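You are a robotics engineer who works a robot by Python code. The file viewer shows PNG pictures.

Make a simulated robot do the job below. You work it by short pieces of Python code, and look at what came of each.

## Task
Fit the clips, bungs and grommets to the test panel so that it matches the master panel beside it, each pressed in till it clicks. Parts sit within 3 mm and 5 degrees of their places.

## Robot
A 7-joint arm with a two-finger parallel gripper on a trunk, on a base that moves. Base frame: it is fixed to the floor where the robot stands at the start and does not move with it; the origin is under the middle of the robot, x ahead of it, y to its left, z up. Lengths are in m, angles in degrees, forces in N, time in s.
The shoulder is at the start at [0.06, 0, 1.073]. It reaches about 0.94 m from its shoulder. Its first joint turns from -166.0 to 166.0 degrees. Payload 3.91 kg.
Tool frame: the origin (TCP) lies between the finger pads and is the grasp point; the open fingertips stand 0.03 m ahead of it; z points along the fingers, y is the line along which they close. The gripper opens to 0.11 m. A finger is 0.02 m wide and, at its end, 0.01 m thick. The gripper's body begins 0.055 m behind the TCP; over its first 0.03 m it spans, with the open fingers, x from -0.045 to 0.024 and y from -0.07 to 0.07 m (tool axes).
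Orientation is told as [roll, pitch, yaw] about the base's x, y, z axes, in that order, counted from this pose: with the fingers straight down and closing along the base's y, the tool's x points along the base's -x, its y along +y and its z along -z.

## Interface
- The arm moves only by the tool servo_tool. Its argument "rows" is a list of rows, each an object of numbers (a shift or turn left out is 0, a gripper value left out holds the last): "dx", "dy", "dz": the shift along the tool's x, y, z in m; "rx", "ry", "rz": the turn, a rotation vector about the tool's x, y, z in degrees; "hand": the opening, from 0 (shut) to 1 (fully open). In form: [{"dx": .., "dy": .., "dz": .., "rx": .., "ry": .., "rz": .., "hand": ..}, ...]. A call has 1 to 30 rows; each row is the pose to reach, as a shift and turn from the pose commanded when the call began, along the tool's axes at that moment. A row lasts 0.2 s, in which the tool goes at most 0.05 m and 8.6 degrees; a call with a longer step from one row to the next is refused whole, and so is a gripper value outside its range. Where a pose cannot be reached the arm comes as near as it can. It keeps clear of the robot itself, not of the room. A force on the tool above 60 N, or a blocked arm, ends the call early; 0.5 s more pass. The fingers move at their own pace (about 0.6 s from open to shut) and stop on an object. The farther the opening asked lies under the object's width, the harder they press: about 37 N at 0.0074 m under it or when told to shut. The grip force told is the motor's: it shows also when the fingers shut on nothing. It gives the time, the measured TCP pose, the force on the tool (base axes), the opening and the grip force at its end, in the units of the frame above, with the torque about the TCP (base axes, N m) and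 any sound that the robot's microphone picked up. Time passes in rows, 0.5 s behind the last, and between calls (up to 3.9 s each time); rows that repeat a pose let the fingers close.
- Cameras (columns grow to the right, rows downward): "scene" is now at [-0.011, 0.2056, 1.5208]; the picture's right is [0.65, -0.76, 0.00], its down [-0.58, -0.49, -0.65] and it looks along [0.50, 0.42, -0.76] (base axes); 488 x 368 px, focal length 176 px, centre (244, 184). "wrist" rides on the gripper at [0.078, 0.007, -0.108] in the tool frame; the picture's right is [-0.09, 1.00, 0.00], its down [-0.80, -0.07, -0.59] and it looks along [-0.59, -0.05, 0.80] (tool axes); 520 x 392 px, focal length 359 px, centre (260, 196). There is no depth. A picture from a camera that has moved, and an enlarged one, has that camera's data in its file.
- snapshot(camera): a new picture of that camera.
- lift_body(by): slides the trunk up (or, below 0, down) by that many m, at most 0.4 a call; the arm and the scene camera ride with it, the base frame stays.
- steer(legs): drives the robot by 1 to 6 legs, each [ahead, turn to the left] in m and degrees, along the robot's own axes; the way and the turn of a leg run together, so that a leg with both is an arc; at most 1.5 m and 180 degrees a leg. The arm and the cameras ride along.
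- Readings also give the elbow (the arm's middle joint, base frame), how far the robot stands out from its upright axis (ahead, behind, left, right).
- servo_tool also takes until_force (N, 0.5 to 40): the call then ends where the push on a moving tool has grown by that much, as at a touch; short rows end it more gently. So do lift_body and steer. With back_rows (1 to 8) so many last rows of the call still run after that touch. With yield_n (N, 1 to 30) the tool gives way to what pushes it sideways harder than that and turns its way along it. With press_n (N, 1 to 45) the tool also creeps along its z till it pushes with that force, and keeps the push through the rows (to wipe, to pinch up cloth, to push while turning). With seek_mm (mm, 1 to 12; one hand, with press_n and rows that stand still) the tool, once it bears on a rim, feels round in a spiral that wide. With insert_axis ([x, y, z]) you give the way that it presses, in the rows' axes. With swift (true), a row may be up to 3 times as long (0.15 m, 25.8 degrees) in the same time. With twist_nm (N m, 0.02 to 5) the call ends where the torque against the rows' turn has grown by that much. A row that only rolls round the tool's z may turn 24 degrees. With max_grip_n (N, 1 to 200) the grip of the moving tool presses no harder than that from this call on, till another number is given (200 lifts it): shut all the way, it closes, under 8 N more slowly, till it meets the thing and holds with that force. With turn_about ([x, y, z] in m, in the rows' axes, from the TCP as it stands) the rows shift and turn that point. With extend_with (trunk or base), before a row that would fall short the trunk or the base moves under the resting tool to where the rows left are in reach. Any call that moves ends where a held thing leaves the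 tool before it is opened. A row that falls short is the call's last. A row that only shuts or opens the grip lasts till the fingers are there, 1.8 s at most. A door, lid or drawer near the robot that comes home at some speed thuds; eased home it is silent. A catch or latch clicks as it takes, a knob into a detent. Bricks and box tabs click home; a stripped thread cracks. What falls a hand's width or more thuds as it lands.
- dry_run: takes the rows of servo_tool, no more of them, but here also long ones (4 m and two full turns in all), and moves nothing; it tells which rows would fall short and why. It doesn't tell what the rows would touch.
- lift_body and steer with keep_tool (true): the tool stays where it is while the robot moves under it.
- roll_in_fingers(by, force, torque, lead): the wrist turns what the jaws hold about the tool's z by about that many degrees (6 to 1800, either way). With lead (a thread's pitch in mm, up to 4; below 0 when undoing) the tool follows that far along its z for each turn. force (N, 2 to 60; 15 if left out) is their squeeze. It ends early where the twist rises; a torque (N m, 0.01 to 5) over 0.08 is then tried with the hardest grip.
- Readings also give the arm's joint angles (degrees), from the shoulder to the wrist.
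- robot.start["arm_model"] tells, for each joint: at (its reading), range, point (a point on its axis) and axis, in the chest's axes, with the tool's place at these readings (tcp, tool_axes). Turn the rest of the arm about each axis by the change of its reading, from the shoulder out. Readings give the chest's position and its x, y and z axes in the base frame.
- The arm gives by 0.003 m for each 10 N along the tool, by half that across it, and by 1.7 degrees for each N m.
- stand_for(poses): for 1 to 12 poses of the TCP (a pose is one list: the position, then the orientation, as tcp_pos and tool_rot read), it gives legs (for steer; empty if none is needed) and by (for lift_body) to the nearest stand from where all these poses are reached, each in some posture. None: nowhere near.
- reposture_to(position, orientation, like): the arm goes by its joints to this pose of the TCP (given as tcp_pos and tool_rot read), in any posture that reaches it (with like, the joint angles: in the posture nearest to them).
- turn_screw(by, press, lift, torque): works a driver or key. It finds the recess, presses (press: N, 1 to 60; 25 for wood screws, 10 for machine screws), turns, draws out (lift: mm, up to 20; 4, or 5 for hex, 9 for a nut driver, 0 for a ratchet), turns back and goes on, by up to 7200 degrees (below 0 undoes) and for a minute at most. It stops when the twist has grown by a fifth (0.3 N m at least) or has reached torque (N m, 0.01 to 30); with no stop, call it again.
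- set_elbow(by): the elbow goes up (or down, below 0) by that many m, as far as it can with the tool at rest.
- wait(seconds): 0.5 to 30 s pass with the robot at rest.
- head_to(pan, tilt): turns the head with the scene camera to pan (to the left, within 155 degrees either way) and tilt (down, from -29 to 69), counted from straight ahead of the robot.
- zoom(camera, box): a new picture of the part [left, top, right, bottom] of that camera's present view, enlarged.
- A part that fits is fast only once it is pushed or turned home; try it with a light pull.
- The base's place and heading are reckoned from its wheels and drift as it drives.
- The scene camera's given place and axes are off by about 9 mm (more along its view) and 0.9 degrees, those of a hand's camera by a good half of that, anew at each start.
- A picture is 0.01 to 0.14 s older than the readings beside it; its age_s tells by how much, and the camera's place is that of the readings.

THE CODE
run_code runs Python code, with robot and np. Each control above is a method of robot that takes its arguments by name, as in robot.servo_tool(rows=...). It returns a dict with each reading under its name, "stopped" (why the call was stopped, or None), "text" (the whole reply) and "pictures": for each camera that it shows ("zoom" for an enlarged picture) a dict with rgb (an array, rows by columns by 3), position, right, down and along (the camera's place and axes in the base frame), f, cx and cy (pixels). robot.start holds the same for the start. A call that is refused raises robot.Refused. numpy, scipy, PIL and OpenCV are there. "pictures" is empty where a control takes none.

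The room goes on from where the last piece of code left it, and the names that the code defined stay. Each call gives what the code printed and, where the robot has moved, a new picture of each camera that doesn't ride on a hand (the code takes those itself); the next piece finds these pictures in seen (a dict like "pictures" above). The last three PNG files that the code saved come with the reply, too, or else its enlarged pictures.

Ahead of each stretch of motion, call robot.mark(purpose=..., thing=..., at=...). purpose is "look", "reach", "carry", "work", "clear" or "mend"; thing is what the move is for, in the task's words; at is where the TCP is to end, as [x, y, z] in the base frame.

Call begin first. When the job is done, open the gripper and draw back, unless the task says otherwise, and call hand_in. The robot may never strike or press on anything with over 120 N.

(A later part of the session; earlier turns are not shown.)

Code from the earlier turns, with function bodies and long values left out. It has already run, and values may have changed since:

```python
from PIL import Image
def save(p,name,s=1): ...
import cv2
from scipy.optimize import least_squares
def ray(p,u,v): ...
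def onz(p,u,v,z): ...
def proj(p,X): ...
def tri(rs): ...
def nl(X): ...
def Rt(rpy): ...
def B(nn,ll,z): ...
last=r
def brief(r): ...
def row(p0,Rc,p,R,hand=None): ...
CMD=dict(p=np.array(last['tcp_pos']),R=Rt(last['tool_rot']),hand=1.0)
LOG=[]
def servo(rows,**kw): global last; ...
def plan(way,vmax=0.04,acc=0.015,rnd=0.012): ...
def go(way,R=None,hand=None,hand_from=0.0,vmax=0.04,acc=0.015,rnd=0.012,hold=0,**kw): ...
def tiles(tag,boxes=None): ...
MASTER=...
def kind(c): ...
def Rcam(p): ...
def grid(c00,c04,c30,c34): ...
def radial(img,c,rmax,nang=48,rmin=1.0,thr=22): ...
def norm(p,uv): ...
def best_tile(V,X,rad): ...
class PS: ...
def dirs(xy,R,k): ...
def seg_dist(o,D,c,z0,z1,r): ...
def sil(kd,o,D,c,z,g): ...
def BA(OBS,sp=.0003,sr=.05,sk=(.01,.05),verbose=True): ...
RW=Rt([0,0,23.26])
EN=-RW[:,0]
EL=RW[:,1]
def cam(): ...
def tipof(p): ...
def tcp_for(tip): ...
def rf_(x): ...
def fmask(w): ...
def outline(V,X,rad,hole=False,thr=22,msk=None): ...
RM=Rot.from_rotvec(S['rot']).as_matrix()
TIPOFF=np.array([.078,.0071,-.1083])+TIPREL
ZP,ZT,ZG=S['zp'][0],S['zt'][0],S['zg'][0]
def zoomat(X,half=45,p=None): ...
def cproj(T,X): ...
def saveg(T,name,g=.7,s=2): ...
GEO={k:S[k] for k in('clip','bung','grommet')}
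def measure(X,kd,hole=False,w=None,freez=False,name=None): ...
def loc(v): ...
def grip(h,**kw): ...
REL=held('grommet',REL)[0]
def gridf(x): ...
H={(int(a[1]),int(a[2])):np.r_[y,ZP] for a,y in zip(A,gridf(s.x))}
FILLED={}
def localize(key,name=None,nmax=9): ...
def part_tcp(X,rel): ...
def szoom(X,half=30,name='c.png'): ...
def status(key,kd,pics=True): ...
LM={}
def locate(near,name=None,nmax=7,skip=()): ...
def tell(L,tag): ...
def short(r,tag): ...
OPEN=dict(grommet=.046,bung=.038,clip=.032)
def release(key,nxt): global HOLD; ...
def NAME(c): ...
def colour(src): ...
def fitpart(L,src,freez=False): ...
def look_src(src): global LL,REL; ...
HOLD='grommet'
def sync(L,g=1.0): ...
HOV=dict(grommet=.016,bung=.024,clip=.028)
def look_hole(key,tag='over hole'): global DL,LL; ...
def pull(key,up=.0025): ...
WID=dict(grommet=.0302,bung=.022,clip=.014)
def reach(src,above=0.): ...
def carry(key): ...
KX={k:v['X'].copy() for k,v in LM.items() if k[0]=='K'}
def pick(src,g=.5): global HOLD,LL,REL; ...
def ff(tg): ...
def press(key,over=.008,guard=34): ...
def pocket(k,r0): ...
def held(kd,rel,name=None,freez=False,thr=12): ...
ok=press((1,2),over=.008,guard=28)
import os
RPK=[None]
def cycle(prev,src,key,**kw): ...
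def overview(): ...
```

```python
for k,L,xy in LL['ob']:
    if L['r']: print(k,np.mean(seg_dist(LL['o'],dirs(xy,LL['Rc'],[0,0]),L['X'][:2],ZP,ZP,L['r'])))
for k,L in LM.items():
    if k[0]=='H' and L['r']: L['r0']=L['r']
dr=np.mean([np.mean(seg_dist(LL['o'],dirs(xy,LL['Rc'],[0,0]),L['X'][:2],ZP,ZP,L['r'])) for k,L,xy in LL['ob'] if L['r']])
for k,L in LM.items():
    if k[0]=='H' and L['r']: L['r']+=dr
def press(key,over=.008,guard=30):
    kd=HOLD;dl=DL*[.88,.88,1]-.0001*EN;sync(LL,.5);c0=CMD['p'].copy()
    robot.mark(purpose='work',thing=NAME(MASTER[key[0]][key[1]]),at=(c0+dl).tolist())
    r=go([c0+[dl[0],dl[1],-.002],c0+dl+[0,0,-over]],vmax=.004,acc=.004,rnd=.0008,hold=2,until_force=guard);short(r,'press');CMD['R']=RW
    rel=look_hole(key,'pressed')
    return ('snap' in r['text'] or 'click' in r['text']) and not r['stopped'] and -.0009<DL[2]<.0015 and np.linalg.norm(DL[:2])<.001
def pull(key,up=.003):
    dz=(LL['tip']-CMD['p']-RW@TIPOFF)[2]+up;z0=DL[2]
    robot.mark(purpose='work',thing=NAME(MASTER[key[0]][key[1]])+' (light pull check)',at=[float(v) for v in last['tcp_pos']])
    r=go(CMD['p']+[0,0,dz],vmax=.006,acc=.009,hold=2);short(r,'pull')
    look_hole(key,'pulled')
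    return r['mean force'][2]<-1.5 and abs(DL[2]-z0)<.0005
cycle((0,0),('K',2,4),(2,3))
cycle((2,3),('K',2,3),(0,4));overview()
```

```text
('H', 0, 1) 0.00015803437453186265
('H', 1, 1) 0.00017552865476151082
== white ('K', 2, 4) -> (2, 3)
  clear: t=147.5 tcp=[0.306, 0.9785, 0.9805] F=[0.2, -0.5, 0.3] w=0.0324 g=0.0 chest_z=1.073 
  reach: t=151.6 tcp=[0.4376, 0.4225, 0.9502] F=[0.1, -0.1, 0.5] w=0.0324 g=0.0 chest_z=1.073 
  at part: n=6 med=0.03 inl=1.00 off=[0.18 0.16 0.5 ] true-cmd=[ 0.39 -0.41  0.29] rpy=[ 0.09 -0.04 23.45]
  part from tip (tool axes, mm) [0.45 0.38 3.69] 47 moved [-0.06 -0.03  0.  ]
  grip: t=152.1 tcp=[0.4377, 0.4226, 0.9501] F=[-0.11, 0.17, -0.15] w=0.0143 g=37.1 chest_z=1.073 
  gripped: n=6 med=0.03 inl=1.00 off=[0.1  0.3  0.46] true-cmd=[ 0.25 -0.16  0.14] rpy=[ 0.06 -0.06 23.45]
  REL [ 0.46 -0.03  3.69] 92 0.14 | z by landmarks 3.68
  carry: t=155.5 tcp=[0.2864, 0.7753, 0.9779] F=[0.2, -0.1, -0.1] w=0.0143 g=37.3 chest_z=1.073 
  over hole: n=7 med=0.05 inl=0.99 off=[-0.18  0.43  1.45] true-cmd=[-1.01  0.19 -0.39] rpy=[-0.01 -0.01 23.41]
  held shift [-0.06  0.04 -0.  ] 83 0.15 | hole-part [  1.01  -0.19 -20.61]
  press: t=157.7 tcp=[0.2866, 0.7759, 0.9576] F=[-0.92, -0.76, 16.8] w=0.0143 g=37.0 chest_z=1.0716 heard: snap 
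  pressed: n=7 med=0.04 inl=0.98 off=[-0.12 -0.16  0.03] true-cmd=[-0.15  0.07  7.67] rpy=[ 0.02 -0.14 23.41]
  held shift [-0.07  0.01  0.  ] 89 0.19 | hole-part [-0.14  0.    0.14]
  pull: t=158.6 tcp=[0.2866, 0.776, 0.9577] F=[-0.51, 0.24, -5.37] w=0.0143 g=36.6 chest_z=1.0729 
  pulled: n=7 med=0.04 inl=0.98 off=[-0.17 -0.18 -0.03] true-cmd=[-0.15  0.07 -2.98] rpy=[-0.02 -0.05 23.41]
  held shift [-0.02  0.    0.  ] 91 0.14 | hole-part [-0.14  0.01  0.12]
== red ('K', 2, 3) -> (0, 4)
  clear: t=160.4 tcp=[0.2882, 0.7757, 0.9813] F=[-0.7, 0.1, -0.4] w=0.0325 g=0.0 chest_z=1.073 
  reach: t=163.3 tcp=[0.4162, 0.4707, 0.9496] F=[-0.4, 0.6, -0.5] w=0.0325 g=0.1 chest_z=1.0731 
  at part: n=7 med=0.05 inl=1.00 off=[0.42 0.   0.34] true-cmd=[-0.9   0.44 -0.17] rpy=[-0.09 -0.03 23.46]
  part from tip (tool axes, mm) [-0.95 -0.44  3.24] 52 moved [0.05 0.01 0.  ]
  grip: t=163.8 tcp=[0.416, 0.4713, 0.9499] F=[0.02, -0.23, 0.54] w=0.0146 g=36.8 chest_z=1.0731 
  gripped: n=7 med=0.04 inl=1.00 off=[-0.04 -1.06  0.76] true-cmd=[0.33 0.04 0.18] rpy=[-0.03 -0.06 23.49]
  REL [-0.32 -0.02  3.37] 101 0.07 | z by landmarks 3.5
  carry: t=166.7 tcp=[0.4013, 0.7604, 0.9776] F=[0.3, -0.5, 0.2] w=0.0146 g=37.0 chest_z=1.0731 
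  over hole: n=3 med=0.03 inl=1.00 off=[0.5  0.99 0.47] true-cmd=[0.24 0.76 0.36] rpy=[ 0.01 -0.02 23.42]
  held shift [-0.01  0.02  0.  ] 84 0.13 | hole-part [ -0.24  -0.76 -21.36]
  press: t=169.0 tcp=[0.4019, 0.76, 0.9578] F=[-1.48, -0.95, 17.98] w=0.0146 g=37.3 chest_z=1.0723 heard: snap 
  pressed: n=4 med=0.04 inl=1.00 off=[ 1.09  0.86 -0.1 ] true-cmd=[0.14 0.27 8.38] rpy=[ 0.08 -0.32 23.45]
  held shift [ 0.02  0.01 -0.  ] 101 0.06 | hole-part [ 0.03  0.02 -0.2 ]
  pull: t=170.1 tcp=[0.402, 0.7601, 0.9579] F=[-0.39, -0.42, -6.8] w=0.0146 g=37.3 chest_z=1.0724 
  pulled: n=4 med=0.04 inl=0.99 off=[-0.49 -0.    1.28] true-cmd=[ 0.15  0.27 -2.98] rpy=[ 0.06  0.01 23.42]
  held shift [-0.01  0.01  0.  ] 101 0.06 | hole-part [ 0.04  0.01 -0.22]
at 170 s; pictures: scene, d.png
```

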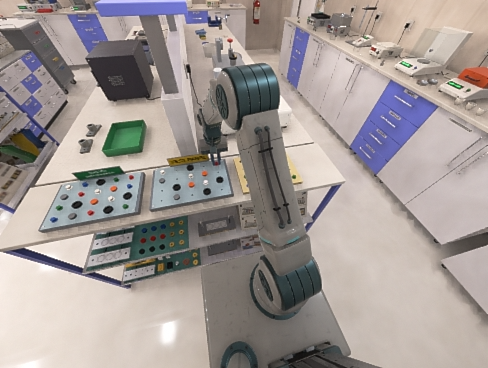

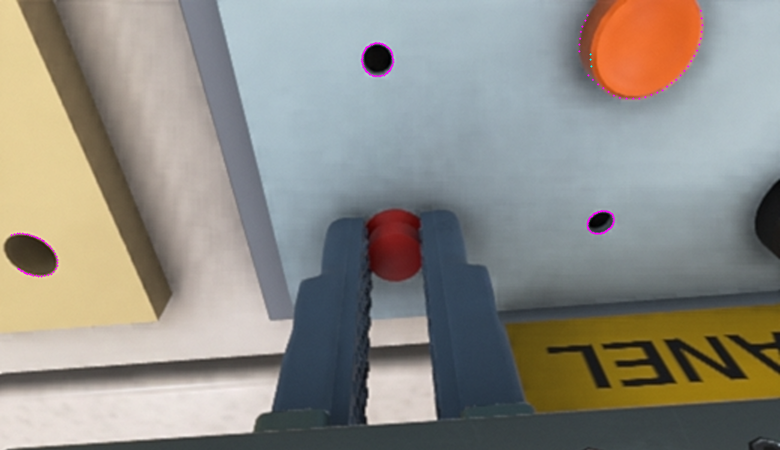

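```python
cycle((0,4),('K',2,2),(1,1))
cycle((1,1),('K',2,1),(3,2));overview()
```

```text
== red ('K', 2, 2) -> (1, 1)
  clear: t=172.4 tcp=[0.4014, 0.7591, 0.9812] F=[0.5, -0.7, 0.3] w=0.0324 g=0.0 chest_z=1.0726 
  reach: t=174.9 tcp=[0.3969, 0.5165, 0.95] F=[-0.1, 0.2, 0.1] w=0.0324 g=0.1 chest_z=1.0726 
  at part: n=7 med=0.03 inl=1.00 off=[0.18 0.99 1.44] true-cmd=[-0.56 -1.03 -0.05] rpy=[ 0.   -0.05 23.47]
  part from tip (tool axes, mm) [-0.6   1.    3.35] 50 moved [ 0.03 -0.03  0.  ]
  grip: t=175.4 tcp=[0.3969, 0.5166, 0.95] F=[0.3, 0.02, 0.23] w=0.0144 g=37.4 chest_z=1.0726 
  gripped: n=7 med=0.05 inl=1.00 off=[0.07 0.7  1.62] true-cmd=[-0.27 -0.49  0.12] rpy=[ 0.12 -0.1  23.49]
  REL [-0.71 -0.02  3.42] 99 0.24 | z by landmarks 3.49
  carry: t=178.9 tcp=[0.284, 0.9063, 0.9785] F=[-0.2, -0.3, 0.2] w=0.0144 g=37.0 chest_z=1.0726 
  over hole: n=7 med=0.07 inl=0.94 off=[-0.14  0.8   0.5 ] true-cmd=[-0.12  0.62 -0.37] rpy=[ 0.11 -0.02 23.44]
  held shift [-0.04  0.01 -0.  ] 95 0.09 | hole-part [  0.12  -0.63 -20.63]
  press: t=181.0 tcp=[0.2841, 0.9058, 0.9575] F=[-2.54, -1.55, 15.73] w=0.0144 g=37.3 chest_z=1.0727 heard: snap 
  pressed: n=7 med=0.07 inl=0.95 off=[-0.6   0.48  1.52] true-cmd=[0.3  0.22 7.49] rpy=[ 0.2  -0.11 23.47]
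  held shift [-0.02  0.    0.  ] 101 0.1 | hole-part [-0.25  0.01  0.33]
  pull: t=181.9 tcp=[0.2841, 0.9058, 0.9575] F=[-0.8, -0.66, -6.05] w=0.0144 g=36.8 chest_z=1.0723 
  pulled: n=7 med=0.07 inl=0.94 off=[-0.61  0.49  1.59] true-cmd=[ 0.3   0.22 -2.98] rpy=[ 0.15 -0.   23.47]
  held shift [-0.03  0.01 -0.  ] 101 0.11 | hole-part [-0.24  0.01  0.31]
== red ('K', 2, 1) -> (3, 2)
  clear: t=184.2 tcp=[0.2854, 0.9057, 0.9829] F=[0.6, 0.4, 0.4] w=0.0322 g=0.1 chest_z=1.0726 
  reach: t=187.2 tcp=[0.3779, 0.5651, 0.9482] F=[-0.1, -0.7, 0.1] w=0.0322 g=0.0 chest_z=1.0726 
  at part: n=7 med=0.03 inl=1.00 off=[-0.52 -0.39  1.19] true-cmd=[ 0.5  -1.44  0.6 ] rpy=[ 0.09 -0.19 23.49]
  part from tip (tool axes, mm) [0.47 1.43 4.  ] 47 moved [ 0.04 -0.01  0.  ]
  grip (trimmed): t=187.8 tcp=[0.3774, 0.5669, 0.949] F=[0.1, -0.6, -0.8] w=0.0144 g=36.6 chest_z=1.0726 
  gripped: n=7 med=0.03 inl=1.00 off=[ 0.18 -1.32  0.56] true-cmd=[ 1.37 -0.91  0.74] rpy=[ 0.04 -0.17 23.48]
  REL [ 0.96 -0.02  3.84] 100 0.14 | z by landmarks 3.84
  carry: t=190.6 tcp=[0.2182, 0.8117, 0.9788] F=[-0.2, -0.6, -0.3] w=0.0144 g=37.6 chest_z=1.0726 
  over hole: n=7 med=0.06 inl=0.97 off=[ 1.14 -0.79  2.04] true-cmd=[0.15 0.6  0.38] rpy=[ 0.14  0.24 23.46]
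  held shift [-0.02 -0.01 -0.  ] 94 0.09 | hole-part [ -0.13  -0.6  -21.39]
  press: t=193.0 tcp=[0.2178, 0.8113, 0.9576] F=[-0.49, 0.46, 19.87] w=0.0144 g=37.2 chest_z=1.0726 heard: snap 
  pressed: n=7 med=0.06 inl=0.94 off=[-0.29 -0.22  0.22] true-cmd=[0.34 0.24 7.97] rpy=[ 0.25 -0.2  23.52]
  held shift [ 0.01 -0.01 -0.  ] 100 0.08 | hole-part [-0.21 -0.02  0.23]
  pull: t=194.1 tcp=[0.2179, 0.8114, 0.9576] F=[-0.2, 1.78, -7.03] w=0.0144 g=36.9 chest_z=1.0727 
  pulled: n=7 med=0.06 inl=0.94 off=[-0.17  0.04  1.07] true-cmd=[ 0.31  0.27 -2.94] rpy=[ 0.22 -0.06 23.47]
  held shift [-0.01 -0.01 -0.  ] 99 0.09 | hole-part [-0.17 -0.05  0.17]
at 194 s; pictures: scene, d.png
```

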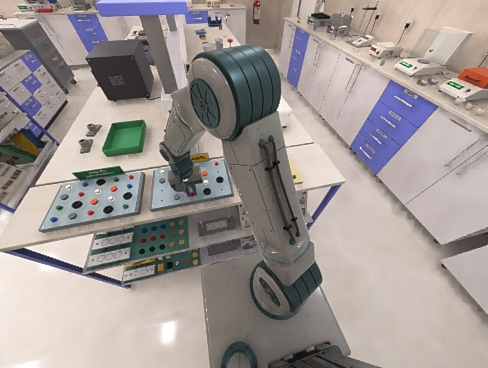

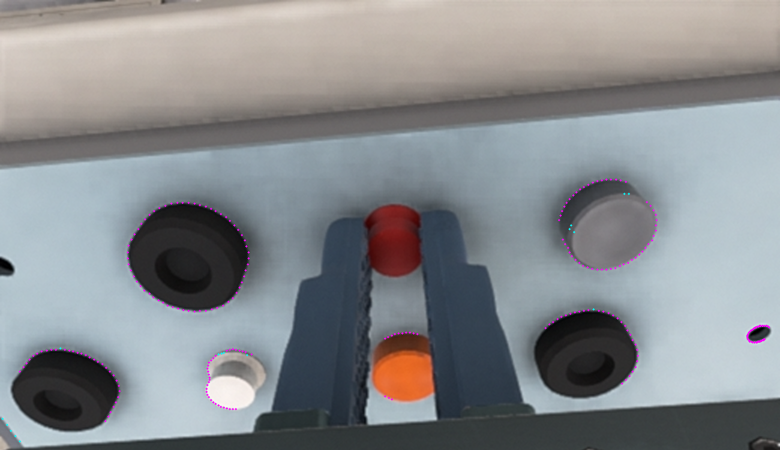

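```python
cycle((3,2),('K',2,0),(0,3))
cycle((0,3),('K',3,4),(2,0))
cycle((2,0),('K',3,3),(3,4));overview()
```

```text
== green ('K', 2, 0) -> (0, 3)
  clear: t=196.0 tcp=[0.2171, 0.8119, 0.982] F=[0.6, 1.0, 0.2] w=0.0327 g=0.1 chest_z=1.0725 
  reach: t=198.5 tcp=[0.3552, 0.613, 0.9489] F=[0.0, -1.2, 0.6] w=0.0327 g=0.0 chest_z=1.0725 
  at part: n=7 med=0.05 inl=1.00 off=[0.7  1.02 0.09] true-cmd=[-0.71  0.05  0.04] rpy=[-0.07  0.07 23.45]
  part from tip (tool axes, mm) [-0.83 -0.09  3.44] 52 moved [ 0.11 -0.03  0.  ]
  grip: t=199.0 tcp=[0.3552, 0.6131, 0.9489] F=[-0.09, 0.12, 0.16] w=0.0143 g=36.9 chest_z=1.0725 
  gripped: n=7 med=0.05 inl=1.00 off=[0.59 1.34 0.11] true-cmd=[-0.46  0.26  0.04] rpy=[-0.11  0.07 23.45]
  REL [-0.75 -0.    3.45] 100 0.07 | z by landmarks 3.46
  carry: t=201.5 tcp=[0.378, 0.8152, 0.978] F=[-0.8, -0.5, -0.5] w=0.0143 g=37.0 chest_z=1.0725 
  over hole: n=4 med=0.04 inl=1.00 off=[0.86 1.04 0.27] true-cmd=[ 1.11  0.5  -0.73] rpy=[-0.08  0.14 23.47]
  held shift [0.02 0.01 0.  ] 84 0.1 | hole-part [ -1.1   -0.5  -20.26]
  press: t=203.6 tcp=[0.3774, 0.814, 0.957] F=[1.1, 1.58, 17.85] w=0.0143 g=36.6 chest_z=1.0731 heard: snap 
  pressed: n=5 med=0.04 inl=1.00 off=[-0.66 -0.38 -0.41] true-cmd=[0.64 0.15 7.43] rpy=[ 0.07 -0.23 23.5 ]
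  held shift [ 0.03  0.02 -0.  ] 101 0.1 | hole-part [-0.14  0.04  0.2 ]
  pull: t=204.5 tcp=[0.3775, 0.8141, 0.957] F=[1.63, 2.22, -3.76] w=0.0143 g=37.2 chest_z=1.0726 
  pulled: n=5 med=0.05 inl=1.00 off=[-0.46  0.86  0.13] true-cmd=[ 0.63  0.14 -3.  ] rpy=[-0.   -0.07 23.49]
  held shift [ 0.01  0.02 -0.  ] 101 0.12 | hole-part [-0.13  0.05  0.19]
== green ('K', 3, 4) -> (2, 0)
  clear: t=206.3 tcp=[0.3767, 0.8159, 0.981] F=[0.6, -0.9, -0.8] w=0.0323 g=0.1 chest_z=1.0727 
  reach: t=209.6 tcp=[0.3927, 0.4029, 0.9487] F=[1.1, -0.5, 0.2] w=0.0323 g=0.1 chest_z=1.0719 
  at part: n=4 med=0.03 inl=1.00 off=[ 0.23 -0.35 -0.22] true-cmd=[-0.09 -0.83 -0.15] rpy=[-0.01 -0.23 23.52]
  part from tip (tool axes, mm) [-0.16  0.84  3.25] 46 moved [0.07 0.01 0.  ]
  grip: t=210.1 tcp=[0.3927, 0.4029, 0.9486] F=[0.2, -0.15, 0.32] w=0.0145 g=36.8 chest_z=1.0719 
  gripped: n=4 med=0.03 inl=1.00 off=[ 0.38 -0.43 -0.03] true-cmd=[-0.03 -0.48 -0.13] rpy=[-0.   -0.13 23.54]
  REL [-0.48  0.03  3.22] 91 0.24 | z by landmarks 3.19
  carry: t=214.2 tcp=[0.2143, 0.9417, 0.9766] F=[0.1, 0.3, 0.3] w=0.0145 g=37.0 chest_z=1.0719 
  over hole: n=7 med=0.07 inl=0.96 off=[0.09 0.59 1.02] true-cmd=[ 0.37  1.1  -0.74] rpy=[ 0.12  0.04 23.5 ]
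  held shift [ 0.   -0.02 -0.  ] 96 0.12 | hole-part [ -0.37  -1.11 -20.26]
  press: t=216.3 tcp=[0.2149, 0.9409, 0.9558] F=[1.81, 1.93, 13.61] w=0.0144 g=37.1 chest_z=1.072 heard: snap 
  pressed: n=6 med=0.05 inl=0.95 off=[-0.38 -0.56  0.06] true-cmd=[0.6  0.46 7.12] rpy=[ 0.26 -0.38 23.46]
  held shift [-0.04 -0.07  0.  ] 100 0.15 | hole-part [-0.38 -0.05  0.51]
  pull: t=217.2 tcp=[0.2149, 0.941, 0.9558] F=[2.03, 3.16, -6.18] w=0.0144 g=36.6 chest_z=1.0716 
  pulled: n=6 med=0.05 inl=0.95 off=[-0.43 -0.56  0.03] true-cmd=[ 0.61  0.46 -3.01] rpy=[ 0.22 -0.25 23.47]
  held shift [-0.06 -0.08  0.  ] 100 0.16 | hole-part [-0.38 -0.05  0.52]
== green ('K', 3, 3) -> (3, 4)
  clear: t=219.4 tcp=[0.2137, 0.9405, 0.9807] F=[0.2, 0.1, -0.8] w=0.0326 g=0.2 chest_z=1.0716 
  reach: t=223.0 tcp=[0.3725, 0.4487, 0.9492] F=[-0.8, 0.1, 0.3] w=0.0326 g=0.0 chest_z=1.0716 
  at part: n=5 med=0.02 inl=1.00 off=[0.77 0.89 0.65] true-cmd=[ 0.61 -1.46  1.03] rpy=[ 0.2   0.18 23.48]
  part from tip (tool axes, mm) [0.52 1.39 4.43] 49 moved [ 0.07 -0.05  0.  ]
  grip (trimmed): t=223.7 tcp=[0.3707, 0.4511, 0.9492] F=[-0.4, -0.2, 0.2] w=0.0144 g=37.4 chest_z=1.0716 
  gripped: n=5 med=0.02 inl=1.00 off=[0.44 0.13 0.49] true-cmd=[ 0.21 -0.66  0.59] rpy=[ 0.17  0.18 23.47]
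  REL [ 0.17 -0.03  3.47] 99 0.24 | z by landmarks 3.47
  carry: t=226.5 tcp=[0.2636, 0.7011, 0.9774] F=[0.6, 0.6, -0.7] w=0.0144 g=37.1 chest_z=1.0716 
  over hole: n=7 med=0.06 inl=0.99 off=[-0.71 -0.1   0.69] true-cmd=[-0.29  0.31  0.01] rpy=[-0.13  0.18 23.4 ]
  held shift [-0.02  0.02 -0.  ] 94 0.11 | hole-part [  0.3   -0.3  -21.02]
  press: t=228.8 tcp=[0.2643, 0.7015, 0.9568] F=[-1.39, 0.94, 19.02] w=0.0144 g=36.6 chest_z=1.0727 heard: snap 
  pressed: n=3 med=0.04 inl=0.99 off=[0.28 0.32 0.06] true-cmd=[0.3  0.13 7.55] rpy=[-0.09 -0.08 23.38]
  held shift [ 0.  0. -0.] 100 0.11 | hole-part [-0.32 -0.01  0.46]
  pull: t=229.7 tcp=[0.2643, 0.7016, 0.9568] F=[-0.4, 0.26, -8.32] w=0.0144 g=37.3 chest_z=1.072 
  pulled: n=4 med=0.05 inl=0.99 off=[-0.11  0.93  0.05] true-cmd=[ 0.27  0.1  -2.94] rpy=[-0.12  0.08 23.36]
  held shift [-0.01  0.01 -0.  ] 100 0.12 | hole-part [-0.28  0.02  0.39]
at 230 s; pictures: scene, d.png
```

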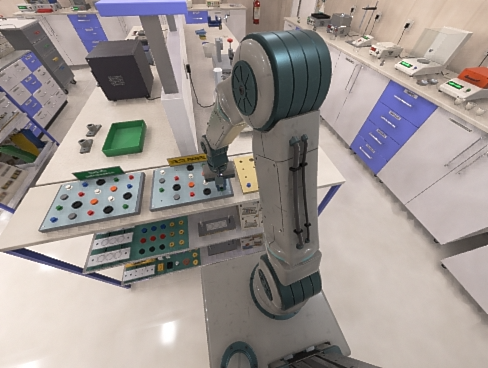

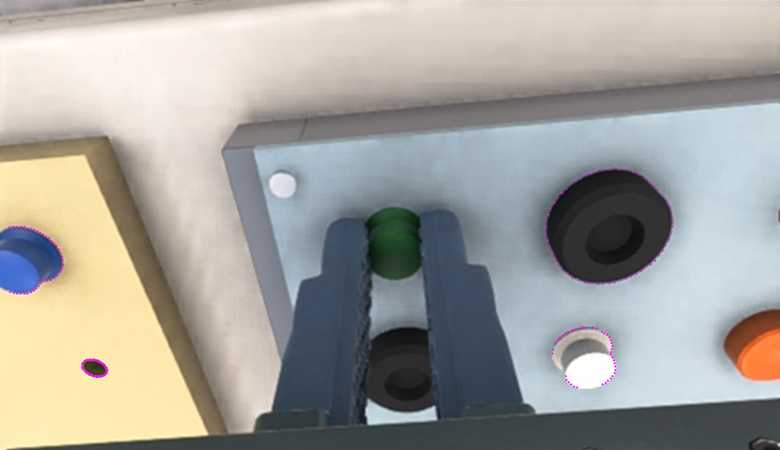

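```python
cycle((3,4),('K',3,2),(0,1))
cycle((0,1),('K',3,1),(3,0))
cycle((3,0),('K',3,0),(1,4));overview()
```

```text
== blue ('K', 3, 2) -> (0, 1)
  clear: t=232.0 tcp=[0.2645, 0.7027, 0.9821] F=[-0.8, -0.1, -0.6] w=0.0326 g=0.1 chest_z=1.0723 
  reach: t=234.5 tcp=[0.3499, 0.4973, 0.9497] F=[-0.3, 1.1, -0.1] w=0.0326 g=0.0 chest_z=1.0723 
  at part: n=7 med=0.03 inl=1.00 off=[1.02 0.05 1.11] true-cmd=[-0.77 -1.02  0.31] rpy=[-0.04  0.03 23.46]
  part from tip (tool axes, mm) [-0.84  0.97  3.71] 51 moved [ 0.07 -0.06  0.  ]
  grip: t=235.0 tcp=[0.35, 0.4973, 0.9495] F=[-0.09, -0.09, 0.37] w=0.0144 g=37.0 chest_z=1.0723 
  gripped: n=7 med=0.03 inl=1.00 off=[1.07 0.04 1.16] true-cmd=[-0.34 -0.53  0.  ] rpy=[-0.05  0.04 23.46]
  REL [-0.96 -0.01  3.63] 97 0.24 | z by landmarks 3.56
  carry: t=238.4 tcp=[0.3296, 0.9247, 0.9782] F=[-0.6, 0.2, 0.3] w=0.0144 g=36.4 chest_z=1.0723 
  over hole: n=6 med=0.06 inl=0.98 off=[ 0.4   0.23 -0.11] true-cmd=[-0.77  0.45 -0.85] rpy=[-0.15  0.17 23.41]
  held shift [-0.04  0.   -0.  ] 92 0.12 | hole-part [  0.79  -0.45 -20.15]
  press: t=240.5 tcp=[0.3305, 0.9256, 0.9561] F=[-0.87, -1.52, 14.52] w=0.0144 g=37.0 chest_z=1.0742 heard: snap 
  pressed: n=5 med=0.06 inl=0.98 off=[-0.86  0.36  1.37] true-cmd=[0.15 0.14 6.82] rpy=[-0.1  -0.05 23.39]
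  held shift [ 0.  0. -0.] 101 0.15 | hole-part [-0.36  0.03  0.76]
  pull: t=241.4 tcp=[0.3306, 0.9256, 0.9561] F=[-0.25, -1.17, -5.49] w=0.0144 g=37.6 chest_z=1.0728 
  pulled: n=5 med=0.06 inl=0.98 off=[-1.26  0.36  0.09] true-cmd=[ 0.16  0.16 -2.97] rpy=[-0.11  0.01 23.42]
  held shift [-0.01 -0.04  0.  ] 100 0.17 | hole-part [-0.36  0.01  0.72]
== blue ('K', 3, 1) -> (3, 0)
  clear: t=243.9 tcp=[0.3313, 0.9275, 0.9832] F=[0.0, -0.1, 0.0] w=0.0323 g=0.0 chest_z=1.0731 
  reach: t=246.9 tcp=[0.3303, 0.5476, 0.9494] F=[-0.2, -0.9, 0.1] w=0.0323 g=0.1 chest_z=1.0731 
  at part: n=6 med=0.03 inl=1.00 off=[-0.25 -1.56  2.12] true-cmd=[-0.79  0.3   0.82] rpy=[-0.04  0.1  23.46]
  part from tip (tool axes, mm) [-0.87 -0.33  4.22] 49 moved [ 0.08 -0.03  0.  ]
  grip: t=247.5 tcp=[0.3303, 0.5476, 0.9492] F=[-0.46, -0.19, 0.04] w=0.0144 g=37.1 chest_z=1.0731 
  gripped: n=6 med=0.02 inl=1.00 off=[-0.33 -1.62  2.12] true-cmd=[-0.34  0.16  0.31] rpy=[-0.03  0.1  23.46]
  REL [-0.95 -0.    4.17] 100 0.09 | z by landmarks 4.12
  carry: t=250.9 tcp=[0.1677, 0.922, 0.9789] F=[0.0, 1.1, -0.5] w=0.0144 g=36.5 chest_z=1.0731 
  over hole: n=5 med=0.08 inl=0.97 off=[-0.27  0.34  0.29] true-cmd=[ 0.71  1.05 -0.74] rpy=[-0.14  0.08 23.39]
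  held shift [-0.02  0.01 -0.  ] 96 0.11 | hole-part [ -0.71  -1.05 -20.26]
  press: t=253.1 tcp=[0.1686, 0.9197, 0.9575] F=[-2.37, 0.12, 16.15] w=0.0144 g=37.6 chest_z=1.0726 heard: snap 
  pressed: n=4 med=0.07 inl=0.96 off=[-1.04  0.56  0.31] true-cmd=[0.76 0.24 7.1 ] rpy=[ 0.07  0.07 23.47]
  held shift [-0.   -0.01 -0.  ] 100 0.1 | hole-part [-0.39  0.15  0.53]
  pull: t=254.0 tcp=[0.1687, 0.9197, 0.9575] F=[-0.62, 4.84, -6.89] w=0.0144 g=36.5 chest_z=1.0708 
  pulled: n=4 med=0.06 inl=0.95 off=[-1.03  0.56  0.3 ] true-cmd=[ 0.77  0.23 -2.98] rpy=[ 0.05  0.12 23.46]
  held shift [-0.02  0.05  0.  ] 100 0.11 | hole-part [-0.4   0.16  0.52]
== blue ('K', 3, 0) -> (1, 4)
  clear: t=256.2 tcp=[0.1686, 0.9225, 0.9818] F=[0.2, -0.3, -0.2] w=0.0323 g=0.1 chest_z=1.0715 
  reach: t=259.2 tcp=[0.3113, 0.592, 0.9482] F=[-0.2, -0.1, -0.1] w=0.0323 g=0.1 chest_z=1.0715 
  at part: n=5 med=0.02 inl=1.00 off=[ 1.26 -0.08  1.19] true-cmd=[ 0.02 -1.97  0.03] rpy=[ 0.12  0.07 23.51]
  part from tip (tool axes, mm) [-0.07  1.93  3.43] 48 moved [ 0.08 -0.03  0.  ]
  grip (trimmed): t=259.9 tcp=[0.3102, 0.5943, 0.9487] F=[0.1, -0.1, 0.4] w=0.0143 g=37.1 chest_z=1.0715 
  gripped: n=4 med=0.02 inl=1.00 off=[ 0.13 -0.2   1.55] true-cmd=[ 0.61 -0.9  -0.01] rpy=[ 0.08  0.15 23.47]
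  REL [ 0.41 -0.03  3.38] 100 0.18 | z by landmarks 3.37
  carry: t=262.1 tcp=[0.3574, 0.7418, 0.9767] F=[-0.4, 0.5, 0.3] w=0.0143 g=37.3 chest_z=1.0715 
  over hole: n=7 med=0.08 inl=0.96 off=[0.96 0.57 1.2 ] true-cmd=[ 1.15  0.32 -1.03] rpy=[-0.    0.2  23.47]
  held shift [-0.    0.01 -0.  ] 95 0.11 | hole-part [ -1.14  -0.32 -19.97]
  press: t=264.3 tcp=[0.3569, 0.7404, 0.9576] F=[1.3, 0.05, 14.88] w=0.0143 g=36.5 chest_z=1.0716 heard: snap 
  pressed: n=7 med=0.10 inl=0.98 off=[-0.09 -0.36  0.44] true-cmd=[0.79 0.09 7.21] rpy=[ 0.01 -0.09 23.46]
  held shift [ 0.01 -0.02 -0.  ] 100 0.11 | hole-part [-0.27  0.03  0.28]
  pull: t=265.2 tcp=[0.357, 0.7404, 0.9577] F=[2.99, 0.88, -8.75] w=0.0143 g=37.1 chest_z=1.0713 
  pulled: n=7 med=0.09 inl=0.99 off=[-0.1  -0.42  0.51] true-cmd=[ 0.79  0.08 -2.97] rpy=[-0.01  0.02 23.46]
  held shift [-0.   -0.03  0.  ] 100 0.12 | hole-part [-0.26  0.04  0.25]
at 265 s; pictures: scene, d.png
```

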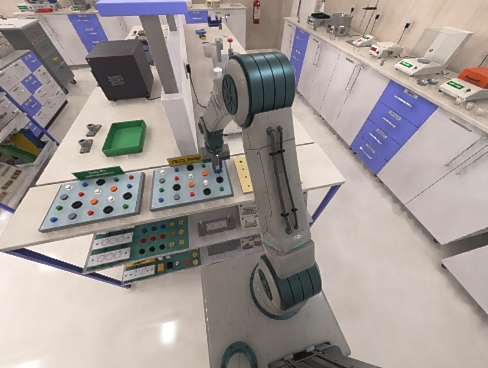

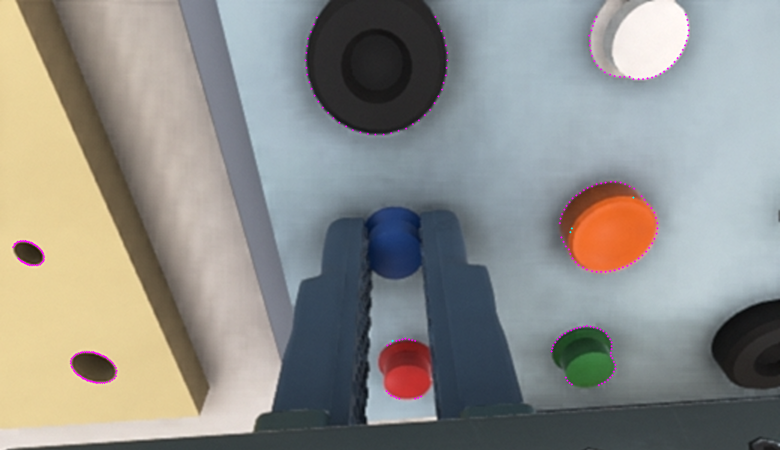

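```python
end=B(.47,.50,1.15)
robot.mark(purpose='clear',thing='blue clip and test panel',at=end.tolist())
Q,t=plan([CMD['p']+[0,0,.05],end],.045,.012,.012)
rows=[dict(hand=OPEN['clip']/.11)]+[row(CMD['p'],CMD['R'],q,CMD['R'],1.0 if q[2]>CMD['p'][2]+.07 else None) for q in Q]
r=servo(rows);short(r,'clear');CMD['p']=end;HOLD=None;LM[('H',1,4)]['r']=None;FILLED[(1,4)]=H[(1,4)]
print(len(FILLED),[ (x['t'],[l for l in x['text'].split('\n') if l.startswith('heard')]) for x in LOG if 'heard' in x['text']])
cm=(H[(1,2)]+H[(2,2)])/2
szoom(cm+EL*.37,58,'m.png');szoom(cm,50,'t.png');save(cam(),'w.png',2)
```

```text
clear: t=268.9 tcp=[0.2412, 0.6451, 1.1489] F=[-0.6, 0.1, -0.7] w=0.1102 g=0.1 chest_z=1.0723 
20 [(31.5, ['heard: snap']), (45.0, ['heard: snap']), (59.2, ['heard: snap']), (74.1, ['heard: snap']), (84.9, ['heard: snap']), (97.0, ['heard: snap']), (109.4, ['heard: snap']), (122.0, ['heard: snap']), (133.8, ['heard: snap']), (144.8, ['heard: snap']), (157.7, ['heard: snap']), (169.0, ['heard: snap']), (181.0, ['heard: snap']), (193.0, ['heard: snap']), (203.6, ['heard: snap']), (216.3, ['heard: snap']), (228.8, ['heard: snap']), (240.5, ['heard: snap']), (253.1, ['heard: snap']), (264.3, ['heard: snap'])]
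at 269 s; pictures: scene, m.png, t.png, w.png
```

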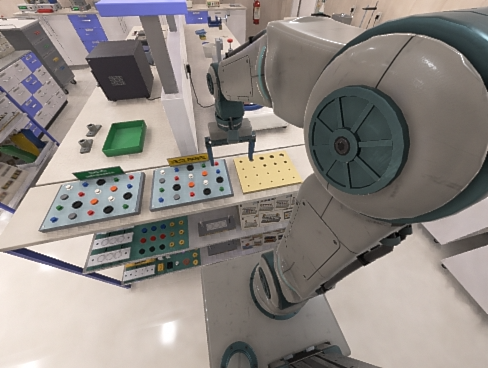

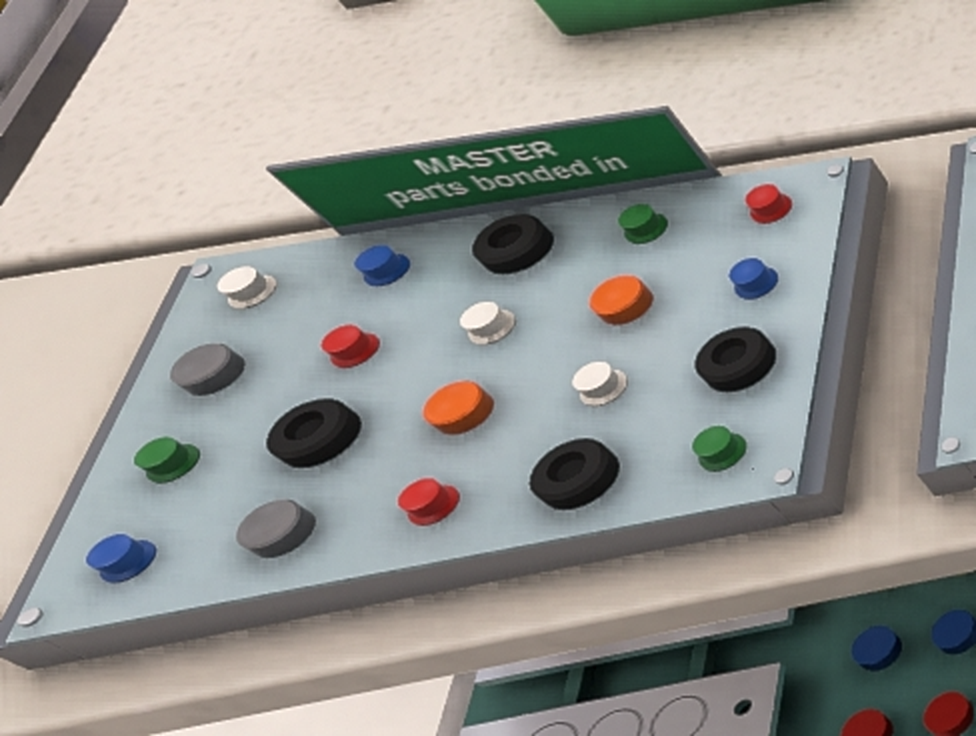

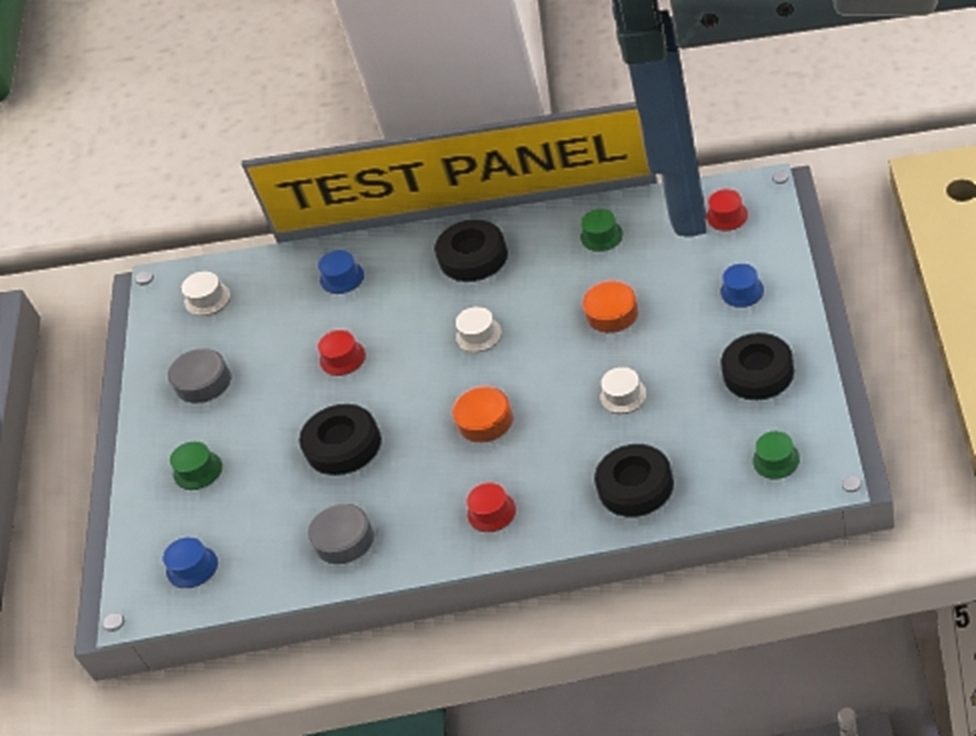

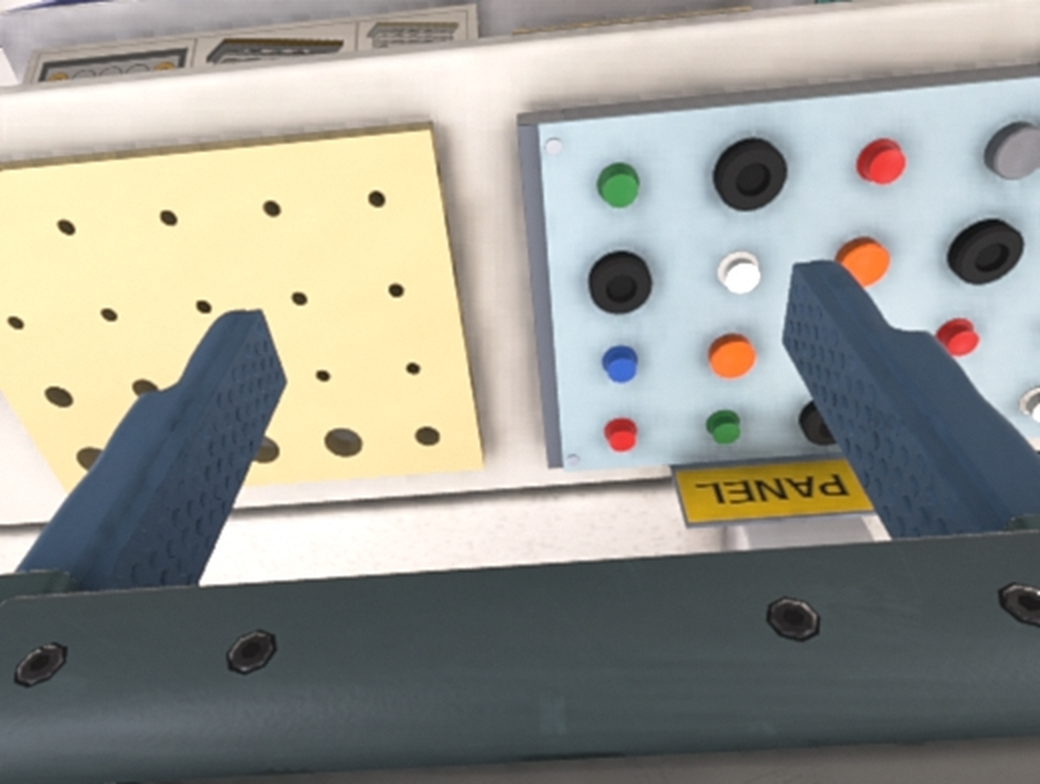

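Request:
hand_in()

```text
Handed in.
```

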